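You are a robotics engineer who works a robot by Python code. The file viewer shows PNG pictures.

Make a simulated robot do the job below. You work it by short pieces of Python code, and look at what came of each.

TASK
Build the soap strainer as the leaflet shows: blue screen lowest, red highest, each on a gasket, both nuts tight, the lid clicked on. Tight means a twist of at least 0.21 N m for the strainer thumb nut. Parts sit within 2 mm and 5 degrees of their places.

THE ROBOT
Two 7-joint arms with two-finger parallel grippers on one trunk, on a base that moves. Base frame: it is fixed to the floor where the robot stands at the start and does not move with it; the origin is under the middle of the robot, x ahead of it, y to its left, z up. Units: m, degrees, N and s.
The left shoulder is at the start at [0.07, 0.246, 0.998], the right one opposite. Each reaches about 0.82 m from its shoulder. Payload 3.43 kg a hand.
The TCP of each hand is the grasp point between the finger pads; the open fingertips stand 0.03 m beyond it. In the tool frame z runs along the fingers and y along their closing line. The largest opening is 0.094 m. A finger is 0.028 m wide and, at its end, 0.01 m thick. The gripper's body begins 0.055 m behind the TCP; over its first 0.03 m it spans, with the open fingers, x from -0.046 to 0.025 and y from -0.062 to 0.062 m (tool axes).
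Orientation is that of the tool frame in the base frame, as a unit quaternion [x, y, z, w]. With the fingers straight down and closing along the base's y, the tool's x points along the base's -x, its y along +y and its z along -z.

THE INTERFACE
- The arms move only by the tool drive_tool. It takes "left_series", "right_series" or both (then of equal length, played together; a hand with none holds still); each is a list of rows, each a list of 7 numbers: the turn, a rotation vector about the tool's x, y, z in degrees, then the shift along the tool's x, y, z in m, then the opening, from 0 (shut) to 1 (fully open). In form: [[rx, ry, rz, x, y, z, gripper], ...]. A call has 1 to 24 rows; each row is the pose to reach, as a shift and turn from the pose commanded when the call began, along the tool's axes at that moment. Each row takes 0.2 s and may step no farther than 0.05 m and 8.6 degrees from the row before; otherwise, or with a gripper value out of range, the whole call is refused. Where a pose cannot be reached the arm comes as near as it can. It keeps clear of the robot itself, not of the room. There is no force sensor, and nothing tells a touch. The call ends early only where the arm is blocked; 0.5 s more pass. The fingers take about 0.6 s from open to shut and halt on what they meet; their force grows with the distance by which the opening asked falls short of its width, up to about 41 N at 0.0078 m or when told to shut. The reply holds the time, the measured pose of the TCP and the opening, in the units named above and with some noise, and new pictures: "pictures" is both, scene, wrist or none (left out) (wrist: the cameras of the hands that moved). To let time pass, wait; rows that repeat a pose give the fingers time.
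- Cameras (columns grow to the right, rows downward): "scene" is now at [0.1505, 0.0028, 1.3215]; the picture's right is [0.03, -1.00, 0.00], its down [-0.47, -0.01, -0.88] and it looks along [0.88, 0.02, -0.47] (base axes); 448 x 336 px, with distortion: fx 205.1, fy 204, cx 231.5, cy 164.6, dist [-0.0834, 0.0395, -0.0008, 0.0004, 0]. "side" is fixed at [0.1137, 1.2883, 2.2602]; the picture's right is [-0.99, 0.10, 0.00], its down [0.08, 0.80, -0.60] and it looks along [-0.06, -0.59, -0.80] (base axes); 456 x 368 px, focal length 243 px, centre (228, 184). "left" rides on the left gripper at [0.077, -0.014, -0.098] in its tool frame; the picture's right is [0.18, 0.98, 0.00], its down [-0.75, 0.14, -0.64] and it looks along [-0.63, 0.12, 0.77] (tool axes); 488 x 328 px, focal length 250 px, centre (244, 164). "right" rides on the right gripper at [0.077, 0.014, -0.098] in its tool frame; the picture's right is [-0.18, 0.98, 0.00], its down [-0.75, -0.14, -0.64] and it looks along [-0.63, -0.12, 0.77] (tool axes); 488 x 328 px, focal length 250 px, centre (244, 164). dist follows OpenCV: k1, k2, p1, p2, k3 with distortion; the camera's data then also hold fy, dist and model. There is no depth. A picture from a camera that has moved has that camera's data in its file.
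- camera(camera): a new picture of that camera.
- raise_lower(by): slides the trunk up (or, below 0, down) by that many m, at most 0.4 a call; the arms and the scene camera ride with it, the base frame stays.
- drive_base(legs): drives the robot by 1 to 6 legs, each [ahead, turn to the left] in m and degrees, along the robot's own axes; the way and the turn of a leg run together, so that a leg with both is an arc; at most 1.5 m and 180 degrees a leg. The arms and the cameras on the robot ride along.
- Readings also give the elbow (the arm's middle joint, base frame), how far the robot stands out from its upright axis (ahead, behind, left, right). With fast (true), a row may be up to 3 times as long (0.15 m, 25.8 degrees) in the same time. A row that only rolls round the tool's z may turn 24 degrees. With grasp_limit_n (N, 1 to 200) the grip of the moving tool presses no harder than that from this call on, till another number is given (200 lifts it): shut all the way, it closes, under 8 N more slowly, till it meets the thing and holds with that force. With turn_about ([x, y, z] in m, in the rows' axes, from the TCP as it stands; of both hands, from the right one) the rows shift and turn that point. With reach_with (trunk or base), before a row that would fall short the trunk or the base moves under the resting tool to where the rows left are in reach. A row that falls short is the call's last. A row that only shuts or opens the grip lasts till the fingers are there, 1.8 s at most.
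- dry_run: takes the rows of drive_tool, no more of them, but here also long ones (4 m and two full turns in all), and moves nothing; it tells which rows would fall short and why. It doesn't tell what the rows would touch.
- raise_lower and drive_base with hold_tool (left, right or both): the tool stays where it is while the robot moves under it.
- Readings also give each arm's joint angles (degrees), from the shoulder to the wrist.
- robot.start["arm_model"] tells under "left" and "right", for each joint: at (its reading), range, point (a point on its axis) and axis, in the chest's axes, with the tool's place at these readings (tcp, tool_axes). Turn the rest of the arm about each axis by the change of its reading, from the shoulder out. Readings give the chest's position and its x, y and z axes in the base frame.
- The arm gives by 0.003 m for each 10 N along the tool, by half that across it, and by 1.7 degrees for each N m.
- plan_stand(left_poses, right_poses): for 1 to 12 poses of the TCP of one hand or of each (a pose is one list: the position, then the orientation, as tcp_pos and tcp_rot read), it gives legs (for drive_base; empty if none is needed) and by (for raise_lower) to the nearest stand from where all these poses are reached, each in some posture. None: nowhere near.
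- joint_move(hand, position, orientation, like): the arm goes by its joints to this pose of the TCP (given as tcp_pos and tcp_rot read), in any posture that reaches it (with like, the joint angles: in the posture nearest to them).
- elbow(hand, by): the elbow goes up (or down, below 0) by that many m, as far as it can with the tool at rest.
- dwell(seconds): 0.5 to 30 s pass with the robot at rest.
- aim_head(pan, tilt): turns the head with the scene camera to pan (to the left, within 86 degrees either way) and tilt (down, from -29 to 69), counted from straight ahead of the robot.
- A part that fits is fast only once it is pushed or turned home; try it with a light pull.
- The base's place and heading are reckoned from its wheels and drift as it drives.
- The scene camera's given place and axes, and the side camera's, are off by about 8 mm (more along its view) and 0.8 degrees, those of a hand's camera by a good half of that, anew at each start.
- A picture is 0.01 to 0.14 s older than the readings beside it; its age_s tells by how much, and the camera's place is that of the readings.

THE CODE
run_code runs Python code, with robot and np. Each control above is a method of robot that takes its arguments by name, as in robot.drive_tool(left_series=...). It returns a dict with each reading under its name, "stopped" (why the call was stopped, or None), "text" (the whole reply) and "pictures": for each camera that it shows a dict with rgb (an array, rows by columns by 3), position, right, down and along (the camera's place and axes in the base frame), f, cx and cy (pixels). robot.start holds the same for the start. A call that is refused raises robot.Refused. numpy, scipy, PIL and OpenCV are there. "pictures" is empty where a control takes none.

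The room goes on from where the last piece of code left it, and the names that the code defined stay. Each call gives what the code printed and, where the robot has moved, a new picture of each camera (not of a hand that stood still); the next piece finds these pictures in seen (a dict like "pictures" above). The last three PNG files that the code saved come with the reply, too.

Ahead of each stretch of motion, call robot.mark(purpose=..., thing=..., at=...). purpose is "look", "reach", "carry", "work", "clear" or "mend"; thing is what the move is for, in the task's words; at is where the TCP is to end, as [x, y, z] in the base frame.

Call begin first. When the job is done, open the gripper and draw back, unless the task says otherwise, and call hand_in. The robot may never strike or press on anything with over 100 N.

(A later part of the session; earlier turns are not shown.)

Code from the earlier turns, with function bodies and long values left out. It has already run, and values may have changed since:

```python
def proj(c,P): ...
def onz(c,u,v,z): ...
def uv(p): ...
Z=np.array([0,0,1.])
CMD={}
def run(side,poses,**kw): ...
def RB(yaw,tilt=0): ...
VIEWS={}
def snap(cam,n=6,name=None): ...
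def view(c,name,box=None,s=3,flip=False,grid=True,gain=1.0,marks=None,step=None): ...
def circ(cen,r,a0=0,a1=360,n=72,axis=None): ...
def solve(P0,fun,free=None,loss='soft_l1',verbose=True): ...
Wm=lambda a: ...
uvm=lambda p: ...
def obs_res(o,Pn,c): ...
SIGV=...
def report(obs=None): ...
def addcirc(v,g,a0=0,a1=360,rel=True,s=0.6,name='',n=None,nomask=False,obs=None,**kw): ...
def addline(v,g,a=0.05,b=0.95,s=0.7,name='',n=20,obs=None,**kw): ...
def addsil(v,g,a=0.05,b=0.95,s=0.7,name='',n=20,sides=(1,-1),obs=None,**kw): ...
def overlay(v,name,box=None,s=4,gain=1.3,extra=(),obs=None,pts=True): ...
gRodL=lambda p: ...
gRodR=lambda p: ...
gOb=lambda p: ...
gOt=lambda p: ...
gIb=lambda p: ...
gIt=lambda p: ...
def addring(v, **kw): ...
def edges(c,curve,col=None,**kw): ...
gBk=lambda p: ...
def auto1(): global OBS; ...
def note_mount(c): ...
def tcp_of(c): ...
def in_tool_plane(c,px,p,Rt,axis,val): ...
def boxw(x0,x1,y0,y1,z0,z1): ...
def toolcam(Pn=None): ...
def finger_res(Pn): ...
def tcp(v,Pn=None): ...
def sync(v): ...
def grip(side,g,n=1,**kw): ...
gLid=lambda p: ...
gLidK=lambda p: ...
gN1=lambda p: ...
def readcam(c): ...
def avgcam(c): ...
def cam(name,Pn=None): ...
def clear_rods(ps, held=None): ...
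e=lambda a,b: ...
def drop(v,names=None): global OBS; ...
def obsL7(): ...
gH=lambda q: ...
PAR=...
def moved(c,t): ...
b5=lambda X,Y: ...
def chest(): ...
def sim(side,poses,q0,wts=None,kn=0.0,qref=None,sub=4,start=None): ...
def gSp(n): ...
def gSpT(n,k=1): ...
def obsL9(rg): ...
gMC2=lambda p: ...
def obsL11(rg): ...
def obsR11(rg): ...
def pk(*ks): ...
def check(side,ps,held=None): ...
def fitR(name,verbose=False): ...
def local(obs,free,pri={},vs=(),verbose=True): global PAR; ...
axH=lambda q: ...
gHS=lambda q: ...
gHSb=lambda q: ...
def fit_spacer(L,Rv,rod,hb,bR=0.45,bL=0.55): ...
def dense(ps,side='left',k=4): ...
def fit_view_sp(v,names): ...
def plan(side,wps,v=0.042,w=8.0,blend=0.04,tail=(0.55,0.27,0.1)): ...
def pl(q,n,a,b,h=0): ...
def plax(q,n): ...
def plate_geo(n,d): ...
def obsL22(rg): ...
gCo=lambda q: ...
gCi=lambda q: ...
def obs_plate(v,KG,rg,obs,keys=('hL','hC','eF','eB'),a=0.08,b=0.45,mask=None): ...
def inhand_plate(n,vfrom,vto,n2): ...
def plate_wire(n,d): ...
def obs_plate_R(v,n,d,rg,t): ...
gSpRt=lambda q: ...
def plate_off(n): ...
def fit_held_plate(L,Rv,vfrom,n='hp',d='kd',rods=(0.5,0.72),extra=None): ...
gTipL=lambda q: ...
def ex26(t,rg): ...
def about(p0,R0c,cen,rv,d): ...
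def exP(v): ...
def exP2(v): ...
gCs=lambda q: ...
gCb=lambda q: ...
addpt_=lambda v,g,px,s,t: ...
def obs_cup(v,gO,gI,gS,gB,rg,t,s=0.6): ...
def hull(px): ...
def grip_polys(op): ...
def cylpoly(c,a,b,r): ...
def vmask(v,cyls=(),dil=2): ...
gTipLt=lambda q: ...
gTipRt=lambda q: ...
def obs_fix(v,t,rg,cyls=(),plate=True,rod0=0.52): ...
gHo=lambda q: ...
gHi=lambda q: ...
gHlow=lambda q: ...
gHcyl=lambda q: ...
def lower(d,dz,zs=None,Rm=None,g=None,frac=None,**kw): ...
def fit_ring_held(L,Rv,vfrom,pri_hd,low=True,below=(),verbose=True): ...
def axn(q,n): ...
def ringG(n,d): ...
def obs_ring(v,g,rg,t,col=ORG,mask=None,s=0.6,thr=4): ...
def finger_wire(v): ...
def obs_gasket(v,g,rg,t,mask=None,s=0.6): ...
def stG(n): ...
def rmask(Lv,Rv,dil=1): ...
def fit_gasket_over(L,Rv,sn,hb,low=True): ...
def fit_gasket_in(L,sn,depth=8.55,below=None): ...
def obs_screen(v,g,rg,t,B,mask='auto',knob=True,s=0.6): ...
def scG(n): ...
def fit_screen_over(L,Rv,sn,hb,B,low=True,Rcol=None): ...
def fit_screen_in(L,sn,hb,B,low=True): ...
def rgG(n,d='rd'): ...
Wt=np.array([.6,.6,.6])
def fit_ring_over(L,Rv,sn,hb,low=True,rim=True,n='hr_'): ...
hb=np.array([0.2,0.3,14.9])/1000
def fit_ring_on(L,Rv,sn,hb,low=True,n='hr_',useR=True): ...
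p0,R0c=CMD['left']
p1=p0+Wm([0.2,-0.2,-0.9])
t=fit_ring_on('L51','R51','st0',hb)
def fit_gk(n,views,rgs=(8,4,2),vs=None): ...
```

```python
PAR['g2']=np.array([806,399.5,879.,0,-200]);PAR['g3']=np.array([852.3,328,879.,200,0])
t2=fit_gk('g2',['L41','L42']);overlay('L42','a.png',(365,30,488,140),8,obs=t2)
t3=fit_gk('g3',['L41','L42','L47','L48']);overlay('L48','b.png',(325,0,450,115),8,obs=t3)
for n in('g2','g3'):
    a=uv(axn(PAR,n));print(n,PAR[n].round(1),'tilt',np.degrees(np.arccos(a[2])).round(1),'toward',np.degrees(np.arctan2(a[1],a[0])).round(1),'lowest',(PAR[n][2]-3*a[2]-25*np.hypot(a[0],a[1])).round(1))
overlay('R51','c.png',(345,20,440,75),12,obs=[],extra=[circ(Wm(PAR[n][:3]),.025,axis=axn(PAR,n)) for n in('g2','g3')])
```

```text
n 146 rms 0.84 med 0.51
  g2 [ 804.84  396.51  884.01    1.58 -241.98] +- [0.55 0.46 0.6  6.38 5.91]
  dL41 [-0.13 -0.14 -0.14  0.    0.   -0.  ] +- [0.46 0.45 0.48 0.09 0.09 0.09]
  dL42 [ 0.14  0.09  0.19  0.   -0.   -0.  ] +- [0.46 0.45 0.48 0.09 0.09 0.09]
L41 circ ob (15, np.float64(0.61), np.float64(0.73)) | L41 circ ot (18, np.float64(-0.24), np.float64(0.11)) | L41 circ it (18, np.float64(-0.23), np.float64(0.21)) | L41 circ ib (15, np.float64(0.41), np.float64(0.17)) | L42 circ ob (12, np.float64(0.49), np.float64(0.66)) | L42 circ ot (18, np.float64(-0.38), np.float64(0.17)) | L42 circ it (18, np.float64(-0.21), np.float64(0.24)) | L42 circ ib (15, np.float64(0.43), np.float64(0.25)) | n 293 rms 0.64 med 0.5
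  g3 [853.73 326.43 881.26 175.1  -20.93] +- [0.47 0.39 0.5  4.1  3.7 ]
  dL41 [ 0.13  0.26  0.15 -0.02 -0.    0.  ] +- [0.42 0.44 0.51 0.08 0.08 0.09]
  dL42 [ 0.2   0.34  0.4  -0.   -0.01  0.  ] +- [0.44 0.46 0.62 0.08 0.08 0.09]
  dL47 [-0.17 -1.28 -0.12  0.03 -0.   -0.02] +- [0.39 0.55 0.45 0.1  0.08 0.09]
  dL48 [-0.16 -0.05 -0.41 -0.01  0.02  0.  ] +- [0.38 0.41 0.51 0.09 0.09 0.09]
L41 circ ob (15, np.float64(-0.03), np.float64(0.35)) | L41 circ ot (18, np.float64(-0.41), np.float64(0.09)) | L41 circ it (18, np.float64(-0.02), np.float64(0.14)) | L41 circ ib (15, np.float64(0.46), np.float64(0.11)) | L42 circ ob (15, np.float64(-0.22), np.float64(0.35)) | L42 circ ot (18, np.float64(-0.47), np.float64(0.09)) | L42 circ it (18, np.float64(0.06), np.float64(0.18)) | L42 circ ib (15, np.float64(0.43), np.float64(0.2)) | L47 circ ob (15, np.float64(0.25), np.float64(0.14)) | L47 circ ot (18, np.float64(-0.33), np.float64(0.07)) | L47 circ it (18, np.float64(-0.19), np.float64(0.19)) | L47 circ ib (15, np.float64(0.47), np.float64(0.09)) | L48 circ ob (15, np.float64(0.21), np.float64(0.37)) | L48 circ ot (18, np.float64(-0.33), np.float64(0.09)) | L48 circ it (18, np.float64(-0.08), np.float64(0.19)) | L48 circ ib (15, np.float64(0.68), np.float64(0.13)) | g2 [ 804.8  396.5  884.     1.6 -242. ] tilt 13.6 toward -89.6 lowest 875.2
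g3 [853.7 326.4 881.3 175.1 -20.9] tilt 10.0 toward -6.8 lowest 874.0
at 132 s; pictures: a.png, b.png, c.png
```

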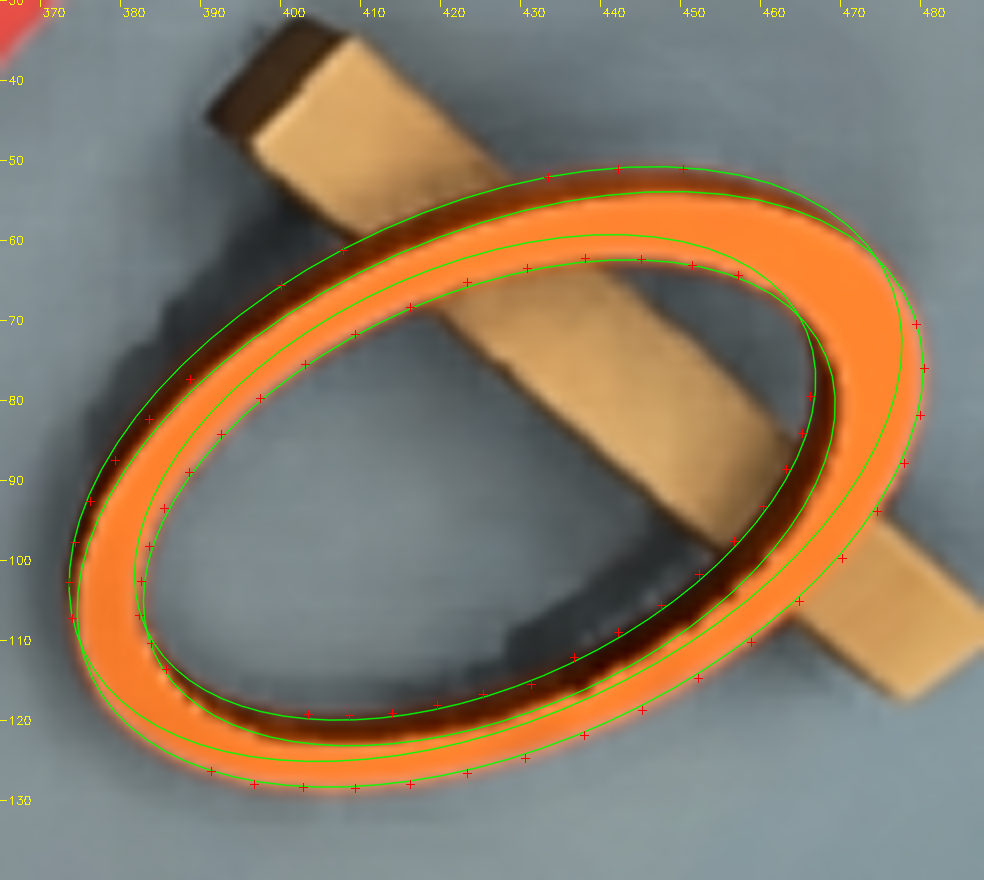

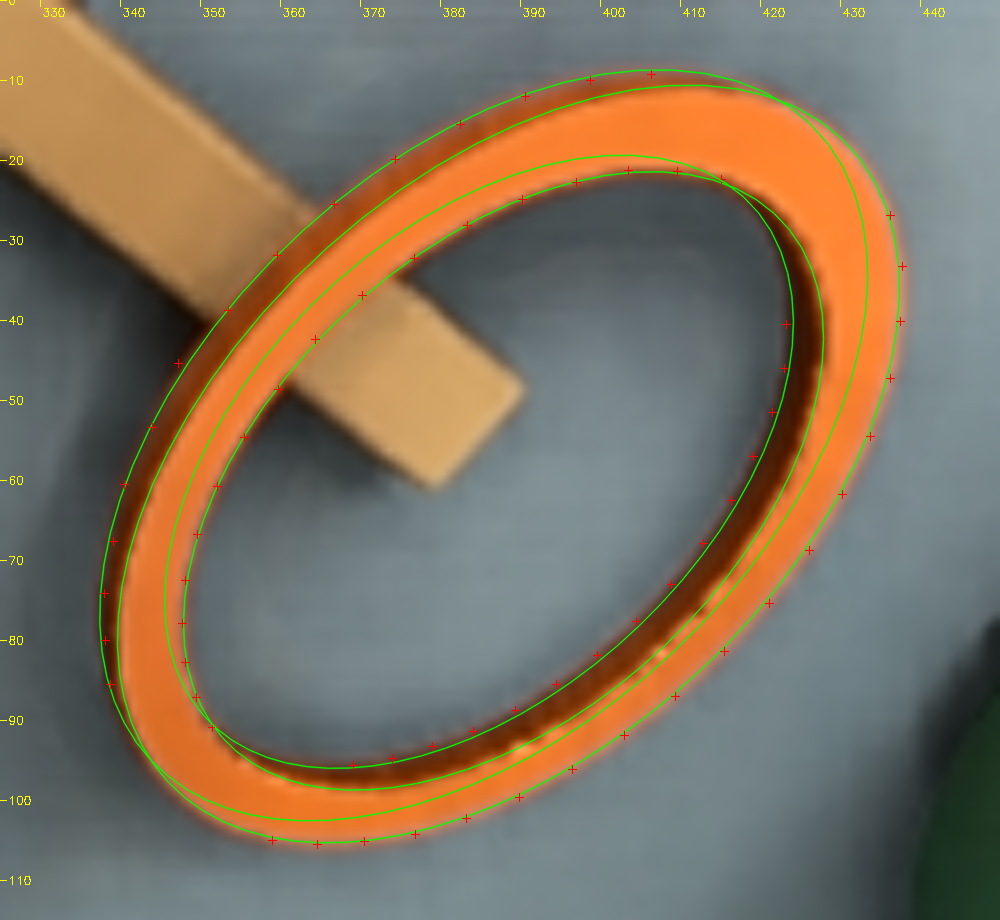

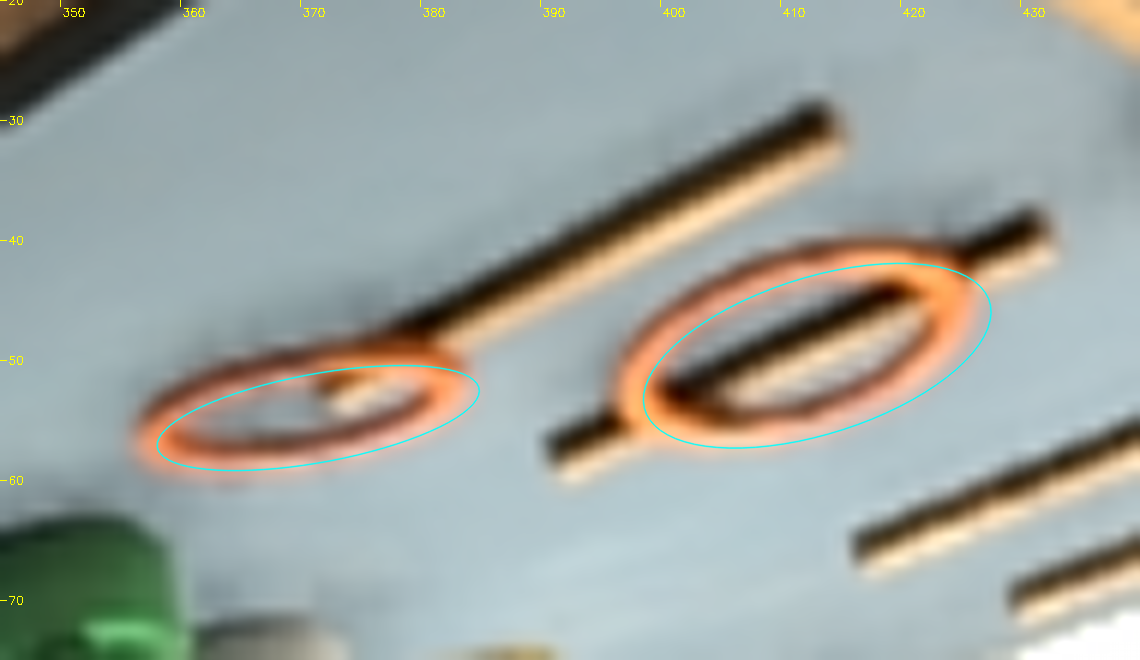

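```python
def obs_gk(v,g,rg,t,m,s=0.6):
    Bc=np.array([0,0,1.]);Rg=np.array([.5,.8,0])
    addcirc(v,g['ob'],-60,60,rng=rg,mask=m,obs=t,name='ob',col=(0,.6,.8),s=s);addcirc(v,g['ot'],105,255,rng=rg,mask=m,obs=t,name='ot',col=(-.4,0,.9),s=s)
    addcirc(v,g['it'],-75,75,rng=rg,mask=m,obs=t,name='it',col=(.4,0,-.9),s=s);addcirc(v,g['ib'],120,240,rng=rg,mask=m,obs=t,name='ib',col=(0,-.6,-.8),s=s)
    addcirc(v,g['it'],125,235,rng=rg,mask=m,obs=t,name='it2',col=Rg,s=s)
def lowz(q,n):
    a=uv(axn(q,n));return q[n][2]-3*a[2]-25*np.hypot(a[0],a[1])
PAR['ga']=np.array([25.3,20.4,3.0])
def fit_gk2(ns,views,rgs,free_d=False,vs=(),matz=870.4,sz=.4):
    global PAR
    x0={n:PAR[n].copy() for n in ns}
    for v in vs: PAR.setdefault('d'+v,np.zeros(6))
    for rg in rgs:
        t=[]
        for n in ns:
            for v in views[n]: obs_gk(v,ringG(n,'ga'),rg if v[0]=='L' else min(rg,2),t,vmask(v) if v[0]=='L' else None,s=.6 if v[0]=='L' else 1.2)
        def fun(q):
            cs={v:cam(v,q) for v in {o[0] for o in t}}
            return [obs_res(o,q,cs[o[0]]) for o in t]+[q['d'+v]/SIGV['left'] for v in vs]+[np.array([(lowz(q,n)-matz)/sz]) for n in ns]+[(q[n]-x0[n])/np.array([8,8,8,200,200]) for n in ns]+[(q['ga']-[25.2,20.4,3])/[.5,.5,.1]]
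        PAR=solve(PAR,fun,free=list(ns)+(['ga'] if free_d else [])+['d'+v for v in vs],verbose=rg==rgs[-1],loss='linear' if rg==rgs[-1] else 'soft_l1')
    report(t);print()
    for n in ns:
        a=uv(axn(PAR,n));print(n,PAR[n].round(1),'tilt',np.degrees(np.arccos(a[2])).round(1),'toward',np.degrees(np.arctan2(a[1],a[0])).round(1),'lowest',lowz(PAR,n).round(1))
    return t
t=fit_gk2(['g2','g3'],{'g2':['L41','L42','R51'],'g3':['L41','L42','L47','L48','R51']},(2.5,2,1.5),True,vs=['L41','L42','L47','L48'])
overlay('R51','a.png',(345,20,440,75),12,obs=t,pts=False);overlay('L48','b.png',(325,0,450,115),8,obs=t)
c=cam('L42')
for nm,px in(('g2 stick top corners',[(396,47.5),(409.5,34.5),(478,117.5),(489,108.5)]),('g3 stick',[(301.5,150),(306,145),(375,193),(382,187)])): print(nm,[uvm(onz(c,x,y,.8784)).round(1) for x,y in px])
c=cam('L48');print([uvm(onz(c,x,y,.8784)).round(1) for x,y in[(379.5,61),(390.5,49)]])
view(VIEWS['L47'],'c.png',(400,10,488,170),6,gain=1.5)
```

```text
n 650 rms 0.54 med 0.25
  g2 [ 807.76  396.72  880.28   -7.2  -261.88] +- [0.35 0.32 0.25 4.63 4.63]
  g3 [856.4  325.91 878.33 181.46 -26.48] +- [0.41 0.31 0.25 3.11 2.83]
  dL41 [ 0.13 -0.2  -0.23  0.01  0.02 -0.02] +- [0.35 0.34 0.39 0.07 0.07 0.08]
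  dL42 [ 0.48 -0.06  0.4   0.1  -0.01 -0.02] +- [0.34 0.33 0.37 0.07 0.07 0.08]
  dL47 [ 0.04 -0.44 -0.33  0.    0.02 -0.02] +- [0.35 0.38 0.38 0.08 0.08 0.09]
  dL48 [-0.03  0.42 -0.34 -0.06  0.04  0.04] +- [0.34 0.36 0.36 0.08 0.08 0.09]
  ga [25.51 20.86  3.11] +- [0.07 0.06 0.06]
L41 circ ob (15, np.float64(0.0), np.float64(0.5)) | L41 circ ot (18, np.float64(0.04), np.float64(0.15)) | L41 circ it (17, np.float64(0.01), np.float64(0.59)) | L41 circ ib (15, np.float64(0.02), np.float64(0.2)) | L41 circ it2 (13, np.float64(-0.18), np.float64(0.32)) | L42 circ ob (15, np.float64(0.11), np.float64(0.44)) | L42 circ ot (18, np.float64(-0.01), np.float64(0.14)) | L42 circ it (16, np.float64(-0.14), np.float64(0.57)) | L42 circ ib (15, np.float64(0.1), np.float64(0.28)) | L42 circ it2 (13, np.float64(-0.17), np.float64(0.35)) | R51 circ ob (15, np.float64(0.19), np.float64(0.22)) | R51 circ ot (16, np.float64(0.13), np.float64(0.27)) | R51 circ it (14, np.float64(0.27), np.float64(0.51)) | R51 circ ib (12, np.float64(0.08), np.float64(0.13)) | R51 circ it2 (13, np.float64(-0.4), np.float64(0.17)) | L41 circ ob (15, np.float64(0.08), np.float64(0.37)) | L41 circ ot (18, np.float64(-0.17), np.float64(0.17)) | L41 circ it (17, np.float64(-0.19), np.float64(0.52)) | L41 circ ib (15, np.float64(0.08), np.float64(0.09)) | L41 circ it2 (13, np.float64(0.02), np.float64(0.13)) | L42 circ ob (14, np.float64(-0.08), np.float64(0.21)) | L42 circ ot (18, np.float64(-0.24), np.float64(0.15)) | L42 circ it (17, np.float64(0.03), np.float64(0.56)) | L42 circ ib (15, np.float64(0.05), np.float64(0.18)) | L42 circ it2 (13, np.float64(-0.01), np.float64(0.14)) | L47 circ ob (15, np.float64(0.04), np.float64(0.32)) | L47 circ ot (18, np.float64(0.01), np.float64(0.15)) | L47 circ it (18, np.float64(-0.02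), np.float64(0.54)) | L47 circ ib (15, np.float64(0.08), np.float64(0.08)) | L47 circ it2 (13, np.float64(-0.0), np.float64(0.19)) | L48 circ ob (15, np.float64(0.05), np.float64(0.47)) | L48 circ ot (18, np.float64(-0.03), np.float64(0.16)) | L48 circ it (18, np.float64(0.02), np.float64(0.48)) | L48 circ ib (15, np.float64(0.27), np.float64(0.1)) | L48 circ it2 (13, np.float64(-0.04), np.float64(0.23)) | R51 circ ob (13, np.float64(0.12), np.float64(0.36)) | R51 circ ot (18, np.float64(-0.18), np.float64(0.08)) | R51 circ it (14, np.float64(0.1), np.float64(0.54)) | R51 circ ib (15, np.float64(-0.12), np.float64(0.08)) | R51 circ it2 (13, np.float64(-0.44), np.float64(0.1)) | 
g2 [ 807.8  396.7  880.3   -7.2 -261.9] tilt 14.7 toward -91.6 lowest 871.0
g3 [856.4 325.9 878.3 181.5 -26.5] tilt 10.4 toward -8.3 lowest 870.9
g2 stick top corners [array([772.7, 406.4, 878.4]), array([773.3, 413.9, 878.4]), array([852.3, 405.5, 878.4]), array([851.7, 412.4, 878.4])]
g3 stick [array([772.9, 329. , 878.4]), array([772.9, 333.9, 878.4]), array([851.7, 325.1, 878.4]), array([850.9, 332.7, 878.4])]
[array([851.5, 325.3, 878.4]), array([851.5, 332.4, 878.4])]
at 132 s; pictures: a.png, b.png, c.png
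```

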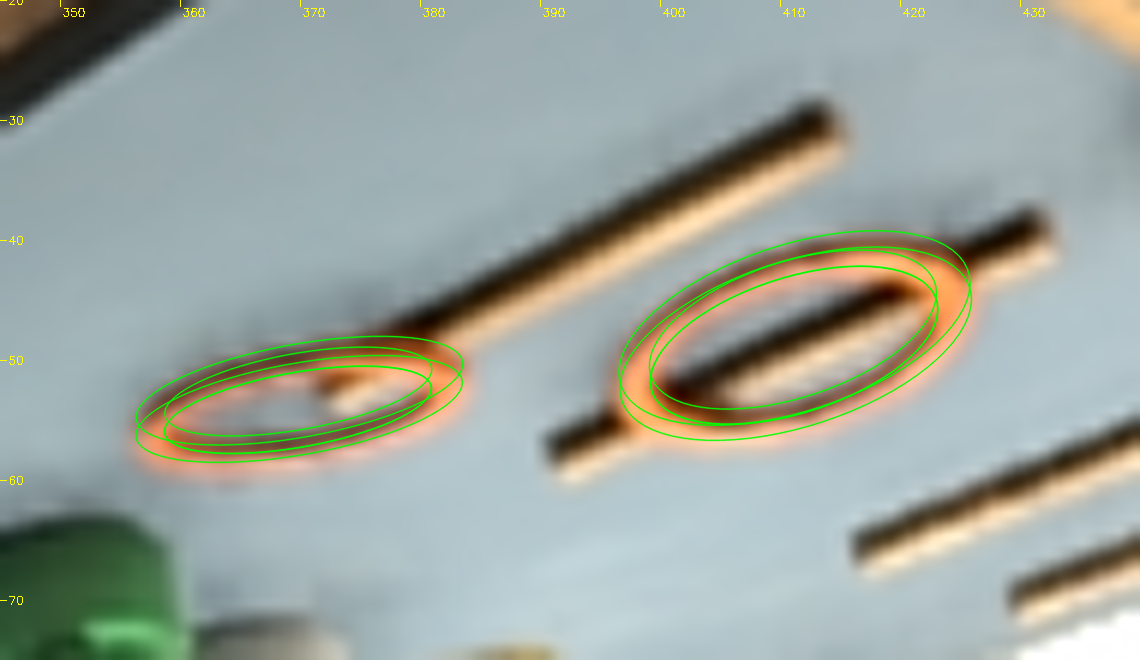

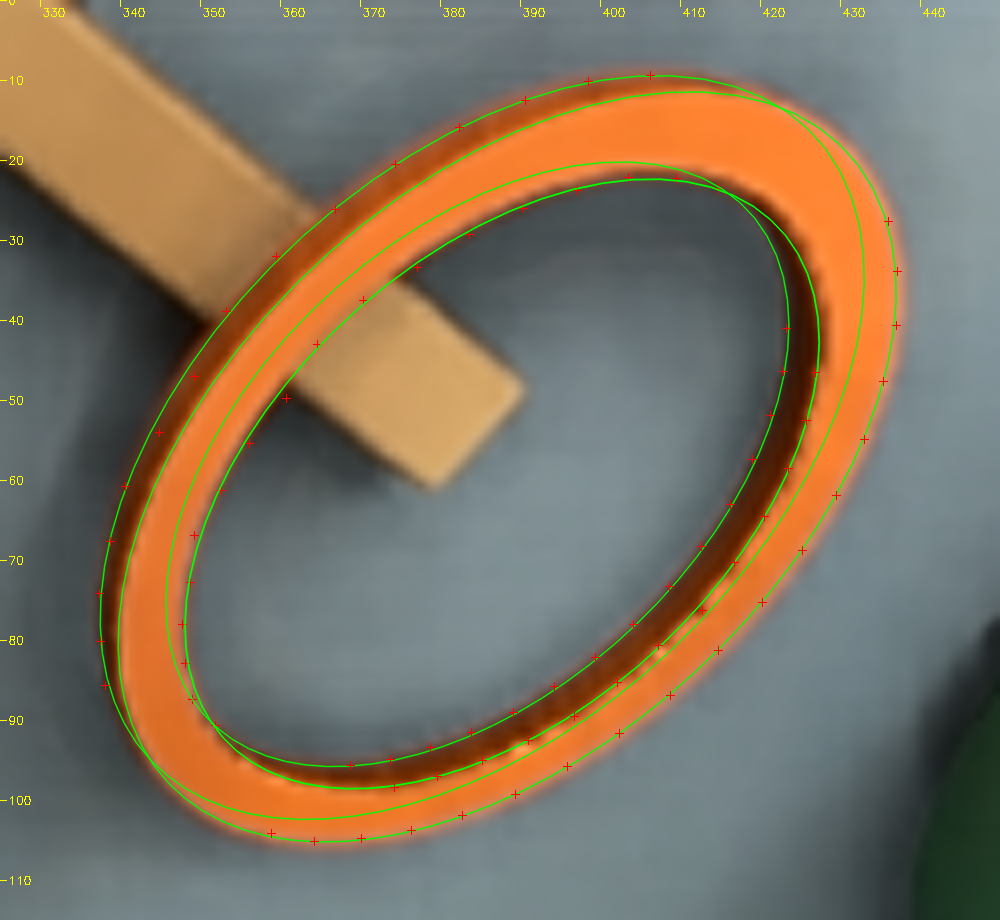

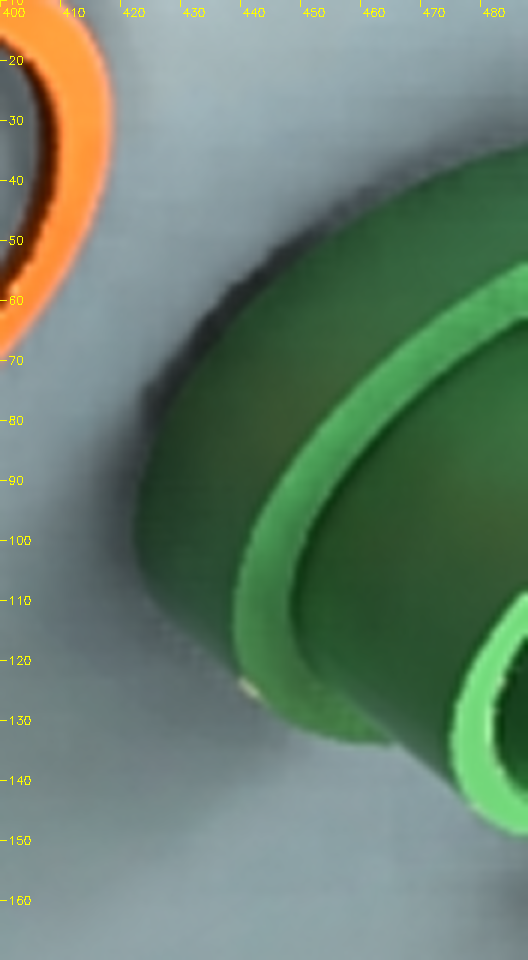

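```python
def Rg(n,flip=False):
    a=uv(axn(PAR,n));hd=np.degrees(np.arctan2(a[1],a[0]));ti=np.degrees(np.arccos(a[2]))
    return RB(hd,-ti)
R3=Rg('g3');print(uv(R3[:,2]).round(3),uv(axn(PAR,'g3')).round(3))
p0,R0c=CMD['left'];u0=uvm(p0);gc=Wm(PAR['g3'][:3]);nz=axn(PAR,'g3')
off=Wm([0.8,0.8,-3.0])
wp=[(Wm([u0[0],u0[1],1068]),RB(-70),0.74,0.03),(Wm([785,0,1072]),RB(-70),0.72),(Wm([790,130,1040]),RB(-60,-2),0.7),(gc+nz*0.085+off,R3,0.68),(gc+nz*0.042+off,R3,0.68,0.022)]
ps=plan('left',wp,blend=[0.025,0.04,0.06,0.025]);print(len(ps));check('left',ps);cl=clear_rods(dense(ps));print(cl)
print([uvm(x[0]).round(0) for x in ps])
```

```text
[-0.178  0.026 -0.984] [ 0.178 -0.026  0.984]
17
elbow low [ 686.  542. 1239.] elbow end [ 686.  542. 1239.] q end [ 88.  84.  68. 103. -62. -89.  67.] rods (np.float64(21.1), 0, 'R', 1)
17 rows; every row is in reach
(np.float64(14.8), 17, 'L', 5)
[array([ 860.,   -8., 1041.]), array([ 847.,   -7., 1068.]), array([ 806.,   -0., 1070.]), array([ 786.,   33., 1064.]), array([ 788.,   73., 1054.]), array([ 792.,  112., 1043.]), array([ 799.,  146., 1032.]), array([ 810.,  176., 1021.]), array([ 822.,  206., 1008.]), array([834., 235., 996.]), array([847., 264., 984.]), array([859., 294., 972.]), array([869., 319., 957.]), array([868., 325., 936.]), array([866., 325., 925.]), array([865., 326., 919.]), array([865., 326., 917.])]
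at 132 s; pictures: scene, side
```

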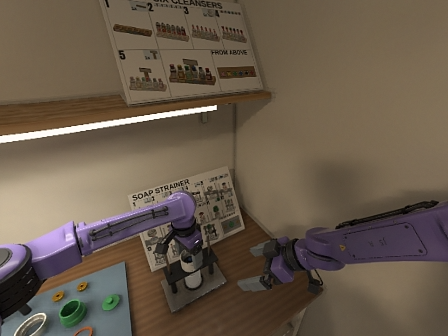

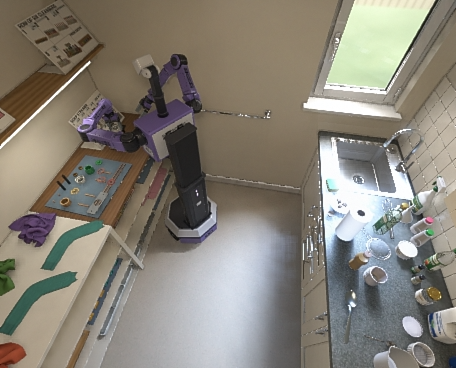

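```python
ps=plan('left',wp,blend=[0.018,0.04,0.06,0.025])
robot.mark(purpose='reach',thing='second gasket',at=list(gc+nz*0.027))
run('left',ps);snap('left',8,'L52');snap('right',8,'R52');fitR('R52')
def fit_gk_hand(n,L,rgs=(3.5,2),sz=None):
    x0=PAR[n].copy()
    for rg in rgs:
        t=[];obs_gk(L,ringG(n,'ga'),rg,t,vmask(L));local(t,[n],{n:(x0,[4,4,3 if sz is None else sz,8,8])},verbose=rg==rgs[-1])
    report(t);p,Rt=tcp(L);a=Rt.T@axn(PAR,n)
    print('\ntcp',uvm(p).round(2),'-cmd',uvm(p-CMD['left'][0]).round(2),'tool',(Rt.T@(Wm(PAR[n][:3])-p)*1000).round(2),'tilt in tool',np.degrees(a[:2]).round(1),'low',lowz(PAR,n).round(2));return t
t=fit_gk_hand('g3','L52');overlay('L52','a.png',(170,45,320,175),6.5,obs=t);overlay('R52','b.png',(335,30,415,95),12,obs=[],extra=finger_wire('L52')+[circ(Wm(PAR['g3'][:3]),.0255,axis=axn(PAR,'g3'))])
```

```text
left t 136.1 uvz [0.8641 0.3224 0.9197] err mm [-0.6 -3.3  3.1] rot err [-0.25 -0.11  0.22] open 0.0642 q [97.2, 84.5, 59.8, 104.0, -61.3, -89.2, 67.9] chest z 1.2453
n 84 rms 0.69 med 0.35
  g3 [854.8  324.57 879.72 186.52 -31.52] +- [0.18 0.1  0.56 8.41 7.72]
L52 circ ob (15, np.float64(-0.4), np.float64(0.46)) | L52 circ ot (18, np.float64(0.19), np.float64(0.2)) | L52 circ it (18, np.float64(0.25), np.float64(0.35)) | L52 circ ib (15, np.float64(-0.0), np.float64(0.2)) | L52 circ it2 (13, np.float64(-0.27), np.float64(0.42)) | 
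tcp [862.49 322.41 920.38] -cmd [-2.21 -3.21  3.74] tool [ 0.52  1.26 41.42] tilt in tool [-0.4 -0.6] low 872.12
at 136 s; pictures: scene, left, side, a.png, b.png
```

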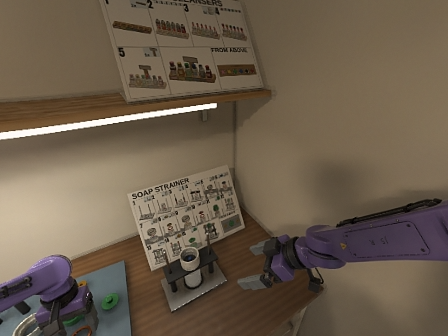

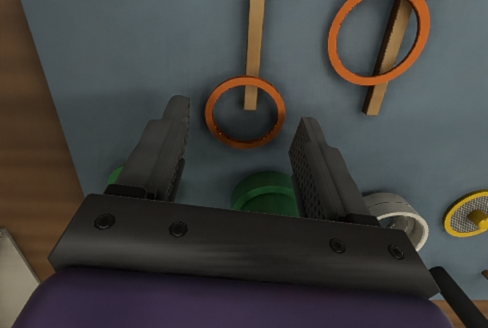

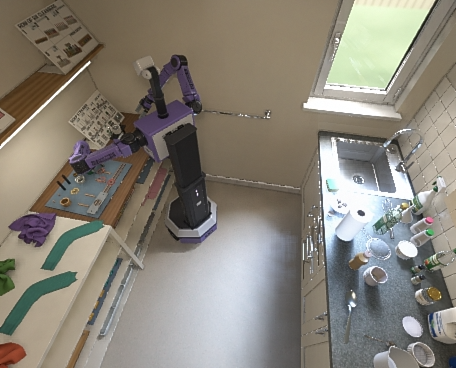

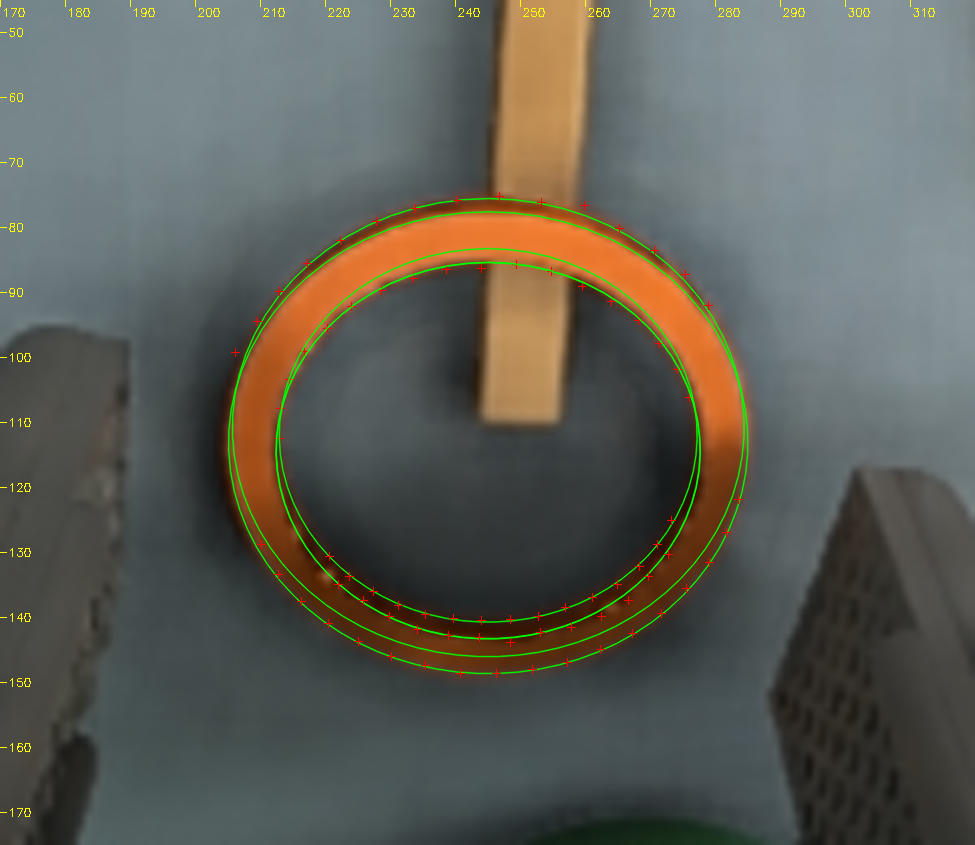

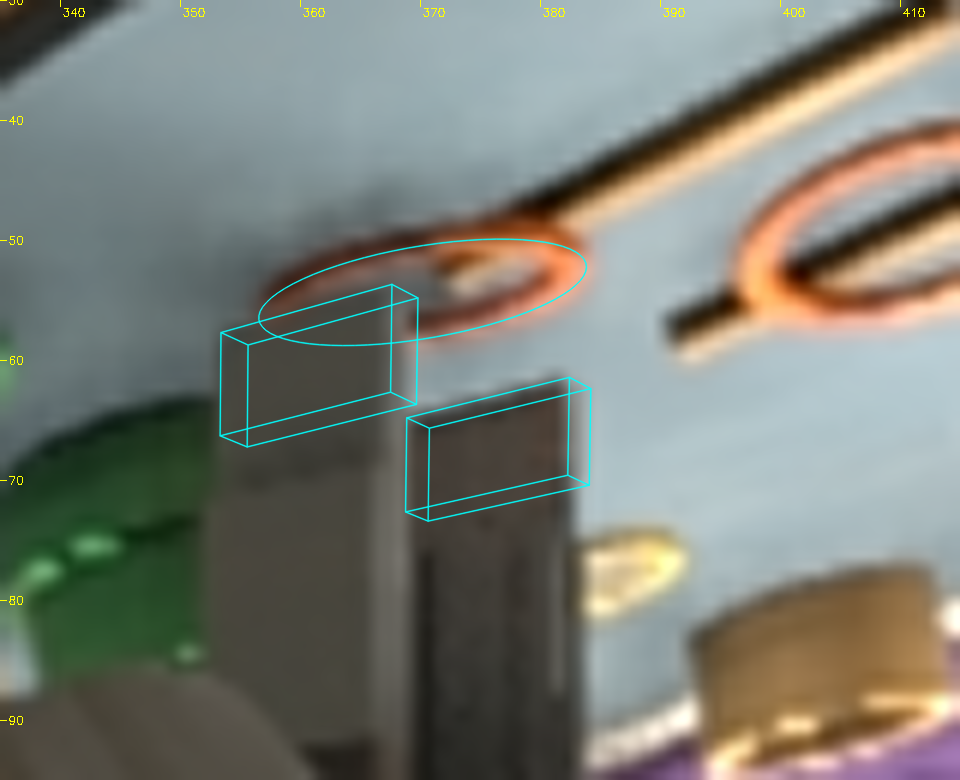

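```python
def tmove(ds,gs,**kw):
    p0,R0c=CMD['left'];return run('left',[(p0+R0c@np.array(d)/1000,R0c,g_) for d,g_ in zip(ds,gs)],**kw)
tmove([(0.3,0.3,7),(0.3,0.3,12),(0.3,0.3,13.9)],[0.66,0.63,0.62])
snap('left',8,'L53');snap('right',8,'R53');fitR('R53')
t=fit_gk_hand('g3','L53');overlay('L53','a.png',(170,55,320,185),6.5,obs=t);overlay('R53','b.png',(335,30,415,95),12,obs=[],extra=finger_wire('L53')+[circ(Wm(PAR['g3'][:3]),.0255,axis=axn(PAR,'g3'))])
```

```text
left t 137.1 uvz [0.862  0.3251 0.9052] err mm [ 0.1 -1.3  2.2] rot err [-0.22  0.01  0.23] open 0.0582 q [96.0, 83.8, 58.7, 103.3, -62.7, -86.3, 66.7] chest z 1.2453
n 84 rms 0.81 med 0.36
  g3 [855.15 325.73 879.14 188.51 -35.08] +- [0.18 0.1  0.5  7.19 6.87]
L53 circ ob (15, np.float64(-0.25), np.float64(0.36)) | L53 circ ot (18, np.float64(-0.06), np.float64(0.74)) | L53 circ it (18, np.float64(0.16), np.float64(0.47)) | L53 circ ib (15, np.float64(0.05), np.float64(0.26)) | L53 circ it2 (13, np.float64(-0.09), np.float64(0.33)) | 
tcp [860.62 325.04 906.16] -cmd [-1.35 -1.28  3.14] tool [ 0.57  0.03 27.57] tilt in tool [-0.5 -0.7] low 871.48
at 137 s; pictures: scene, left, side, a.png, b.png
```

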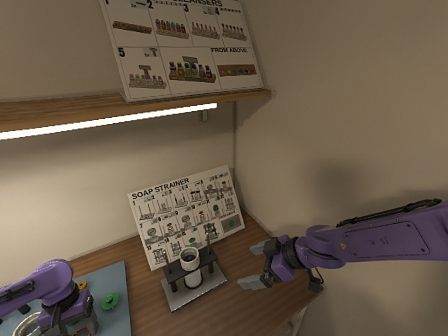

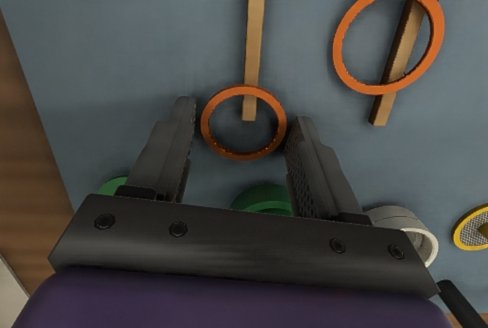

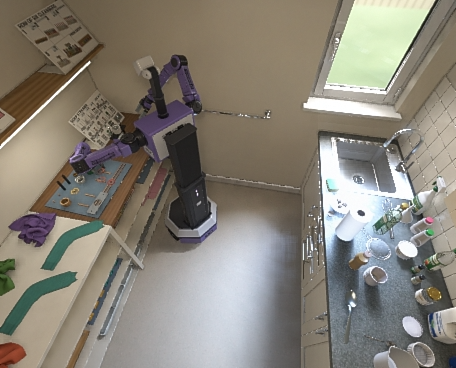

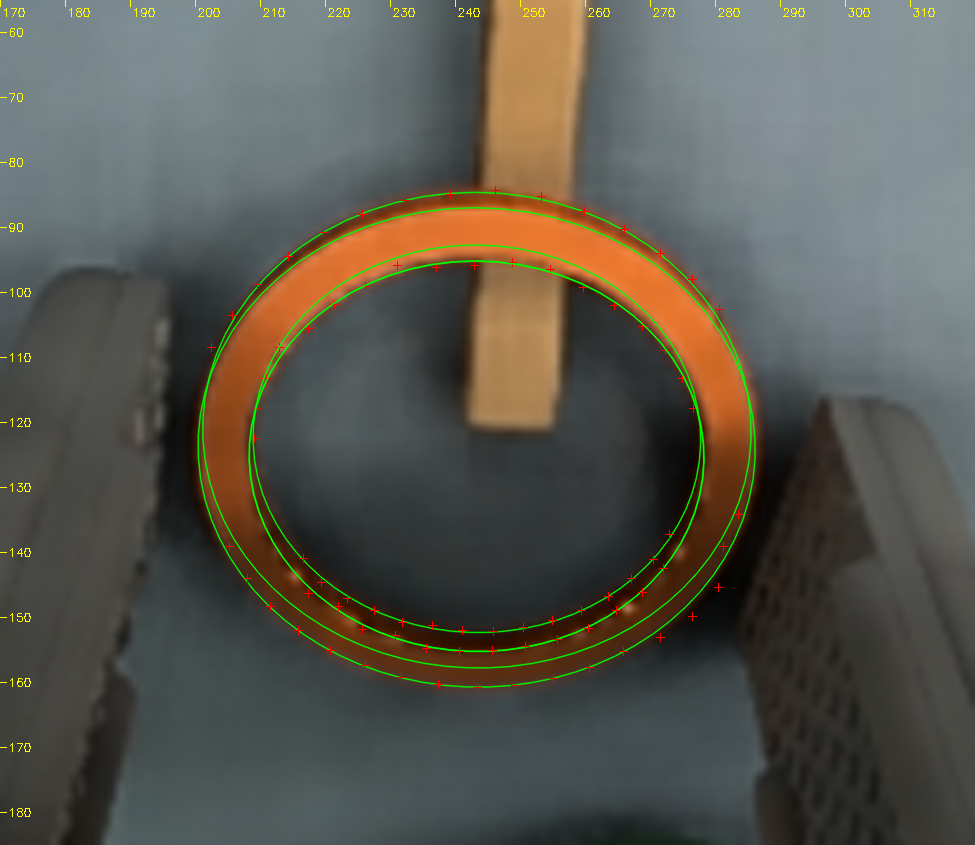

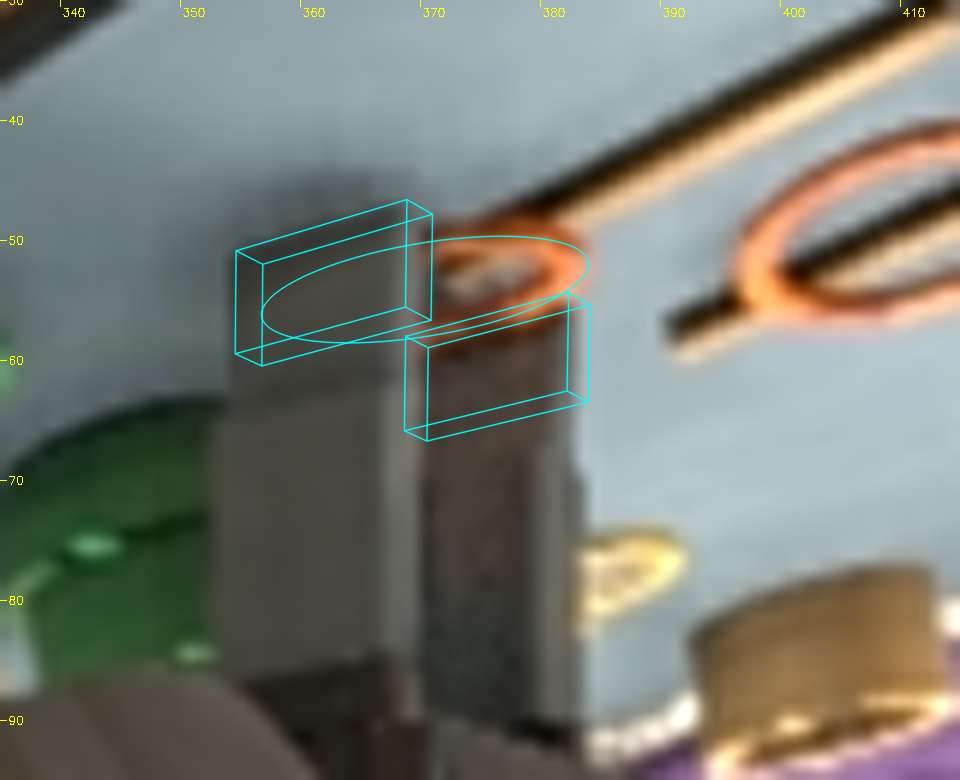

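```python
tmove([(0.2,0,1.0),(0.2,0,1.0)],[0.62,0.0],grasp_limit_n=12)
snap('left',8,'L54')
t=fit_gk_hand('g3','L54');overlay('L54','a.png',(170,55,320,185),6.5,obs=t)
p,Rt=tcp('L54');hb=Rt.T@(Wm(PAR['g3'][:3])-p)
p0,R0c=CMD['left']
wp=[(p0+Wm([3,0,35]),R0c,0.0,0.02),(Wm([800,170,1025]),RB(-60,-2),0.0),(Wm([785,0,1075]),RB(-70),0.0),(Wm([860.0,-7.8,1070]),RB(-70),0.0,0.03),(Wm([860.0,-7.8,1045]),RB(-70),0.0,0.02)]
ps=plan('left',wp,blend=[0.015,0.06,0.04,0.02]);print(len(ps));check('left',ps,25);print(clear_rods(dense(ps),25))
```

```text
left t 138.2 uvz [0.8609 0.3246 0.9042] err mm [-0.7 -1.8  2.1] rot err [-0.22  0.01  0.23] open 0.0488 q [95.9, 83.6, 58.6, 103.1, -62.7, -86.0, 66.5] chest z 1.2453
n 74 rms 0.58 med 0.32
  g3 [854.62 325.34 879.34 188.73 -35.54] +- [0.18 0.1  0.51 7.06 6.32]
L54 circ ob (12, np.float64(-0.21), np.float64(0.3)) | L54 circ ot (13, np.float64(-0.02), np.float64(0.14)) | L54 circ it (18, np.float64(0.14), np.float64(0.44)) | L54 circ ib (14, np.float64(0.05), np.float64(0.22)) | L54 circ it2 (12, np.float64(-0.1), np.float64(0.46)) | 
tcp [860.21 324.49 905.12] -cmd [-1.38 -1.89  3.05] tool [ 0.94  0.16 26.38] tilt in tool [-0.5 -0.7] low 871.68
19
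elbow low [ 685.  543. 1237.] elbow end [ 776.  314. 1278.] q end [ 99.  34.  76.  84. -52. -98.  40.] rods (np.float64(19.6), 11, 'L', 5)
19 rows; every row is in reach
(np.float64(19.6), 47, 'L', 5)
at 138 s; pictures: scene, left, side, a.png
```

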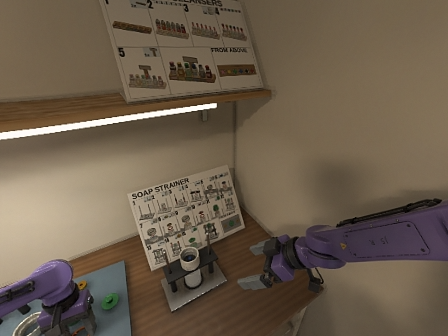

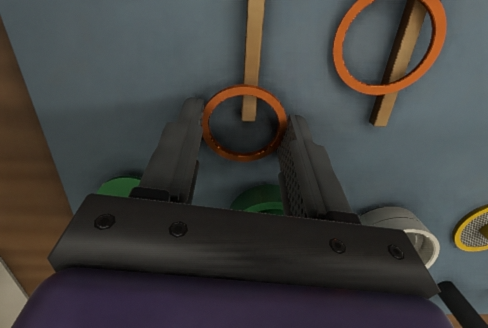

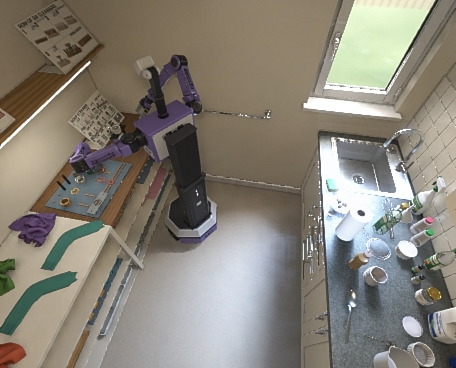

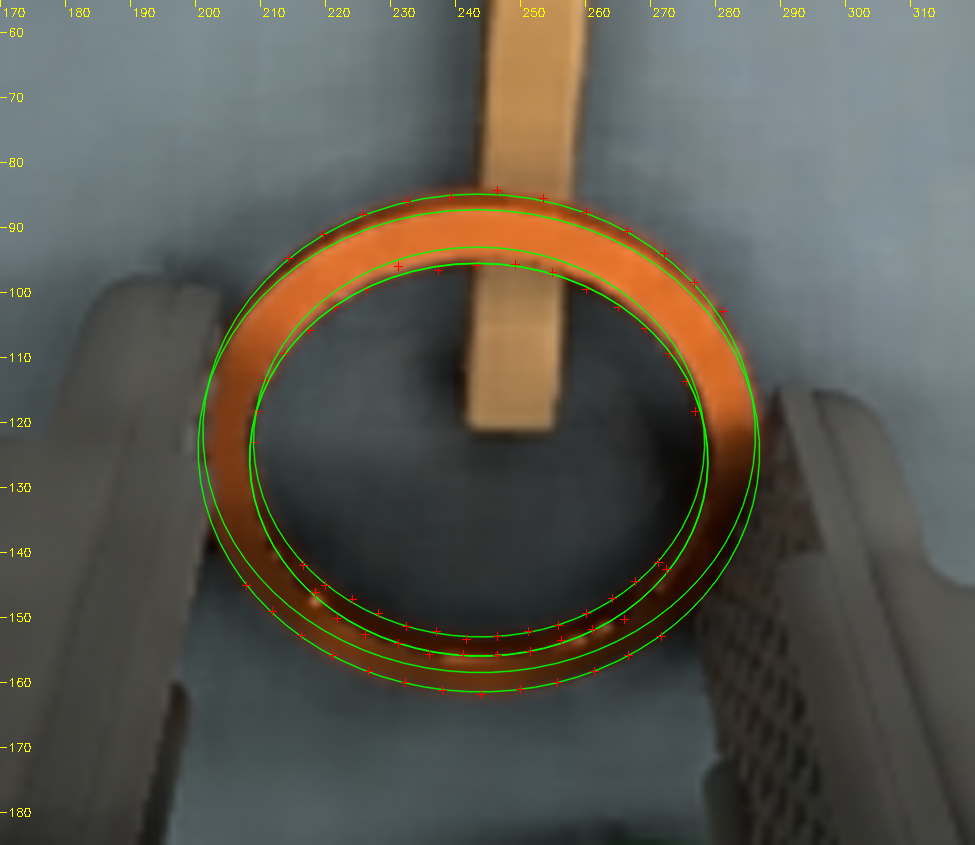

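```python
wp=[(p0+Wm([3,0,35]),R0c,0.0,0.02),(Wm([800,170,1025]),RB(-60,-2),0.0),(Wm([785,0,1075]),RB(-70),0.0),(Wm([860.2,-8.3,1070]),RB(-70),0.0,0.03),(Wm([860.2,-8.3,1044.5]),RB(-70),0.0,0.02)]
ps=plan('left',wp,blend=[0.015,0.06,0.04,0.02])
robot.mark(purpose='carry',thing='second gasket into the first ring',at=list(ps[-1][0]+Wm([0,0,-3])))
run('left',ps);snap('left',8,'L55');snap('right',8,'R55');fitR('R55')
def fit_gk_over(L,Rv,sn,hb):
    SG=stG(sn);S0=stG('st0');p,Rt=tcp(L);PAR['hg']=np.r_[uvm(p+Rt@hb),0,0];h0=PAR['hg'].copy();s0=PAR[sn].copy();HG=ringG('hg','ga')
    for rg in(3,2,1.6):
        t=[];obs_fix(L,t,max(rg,2),[(Wm(PAR[sn])-Z*(PAR[sn][2]-971)/1000,Wm(PAR[sn])+Z*.012,.0305)]);m=vmask(L,dil=1)
        addcirc(L,SG['i'],-50,50,rng=rg,mask=m,obs=t,name='i',col=Wt)
        addcirc(L,S0['low'],-65,65,rng=rg,mask=m,obs=t,name='low',col=-Wt)
        addcirc(L,HG['ob'],-45,45,rng=min(rg,2),mask=m,obs=t,name='ob',col=(-.9,-.3,0));addcirc(L,HG['ot'],125,235,rng=rg,mask=m,obs=t,name='ot',col=(-.9,-.3,0))
        addcirc(L,HG['it'],-85,85,rng=rg,mask=m,obs=t,name='it',col=(.9,.1,-.35))
        mr=rmask(L,Rv)
        addcirc(Rv,HG['ob'],20,85,rng=rg,mask=mr,obs=t,name='Rob',col=np.array([.0,.7,.7]),n=10,s=1);addcirc(Rv,HG['ot'],95,165,rng=rg,mask=mr,obs=t,name='Rot',col=-np.array([.8,0,-.6]),n=10,s=1)
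        addsil(Rv,SG['cyl'],0.1,0.8,rng=min(rg,2),obs=t,name='cyl',n=8,thr=2,mask=mr)
        local(t,['hg',sn],{'hg':(h0,[2,2,1.5,10,10]),sn:(s0,[.3,.3,.3])},vs=[L],verbose=rg<1.8)
    report(t);p,Rt=tcp(L)
    print('\ngasket - rim',(PAR['hg'][:3]-PAR[sn]).round(2),'in hand',(Rt.T@(Wm(PAR['hg'][:3])-p)*1000).round(2),'tips above rim',round(uvm(p)[2]-30-PAR[sn][2],2),'err',uvm(p-CMD['left'][0]).round(2));return t
t=fit_gk_over('L55','R55','st1',hb)
overlay('L55','a.png',(180,35,310,175),7,obs=t);overlay('R55','b.png',(205,80,285,145),12,obs=t,pts=False)
```

```text
left t 142.4 uvz [ 0.8624 -0.0104  1.0484] err mm [ 2.2 -2.1  3.9] rot err [-0.24 -0.09  0.22] open 0.0488 q [99.2, 33.9, 76.0, 84.3, -51.5, -98.3, 40.8] chest z 1.2462
n 194 rms 0.45 med 0.18
  hg [ 860.3    -7.06 1023.23   -8.21    3.51] +- [0.17 0.19 0.38 9.44 7.89]
  st1 [ 860.17   -7.74 1014.17] +- [0.17 0.15 0.28]
  dL55 [-0.17 -1.13  0.26 -0.01 -0.05  0.06] +- [0.22 0.21 0.23 0.05 0.07 0.09]
L55 circ tipL (16, np.float64(0.02), np.float64(0.27)) | L55 sil rodL (14, np.float64(0.2), np.float64(0.32)) | L55 sil rodL (8, np.float64(-0.37), np.float64(0.03)) | L55 sil rodR (8, np.float64(-0.41), np.float64(0.25)) | L55 line eF (8, np.float64(0.35), np.float64(0.82)) | L55 line eB (12, np.float64(0.04), np.float64(0.18)) | L55 line eR (10, np.float64(-0.01), np.float64(0.06)) | L55 line right (1, np.float64(-0.43), np.float64(0.0)) | L55 circ i (12, np.float64(-0.03), np.float64(0.14)) | L55 circ low (16, np.float64(0.04), np.float64(0.07)) | L55 circ ob (11, np.float64(-0.03), np.float64(0.12)) | L55 circ ot (11, np.float64(-0.09), np.float64(0.1)) | L55 circ it (21, np.float64(-0.08), np.float64(0.22)) | R55 circ Rob (9, np.float64(-0.34), np.float64(0.19)) | R55 circ Rot (8, np.float64(-0.12), np.float64(0.12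)) | R55 sil cyl (7, np.float64(0.06), np.float64(0.51)) | R55 sil cyl (8, np.float64(0.09), np.float64(0.4)) | 
gasket - rim [0.13 0.68 9.05] in hand [ 1.73  0.07 25.34] tips above rim 4.4 err [ 0.56 -0.33  4.07]
at 142 s; pictures: scene, left, side, a.png, b.png
```

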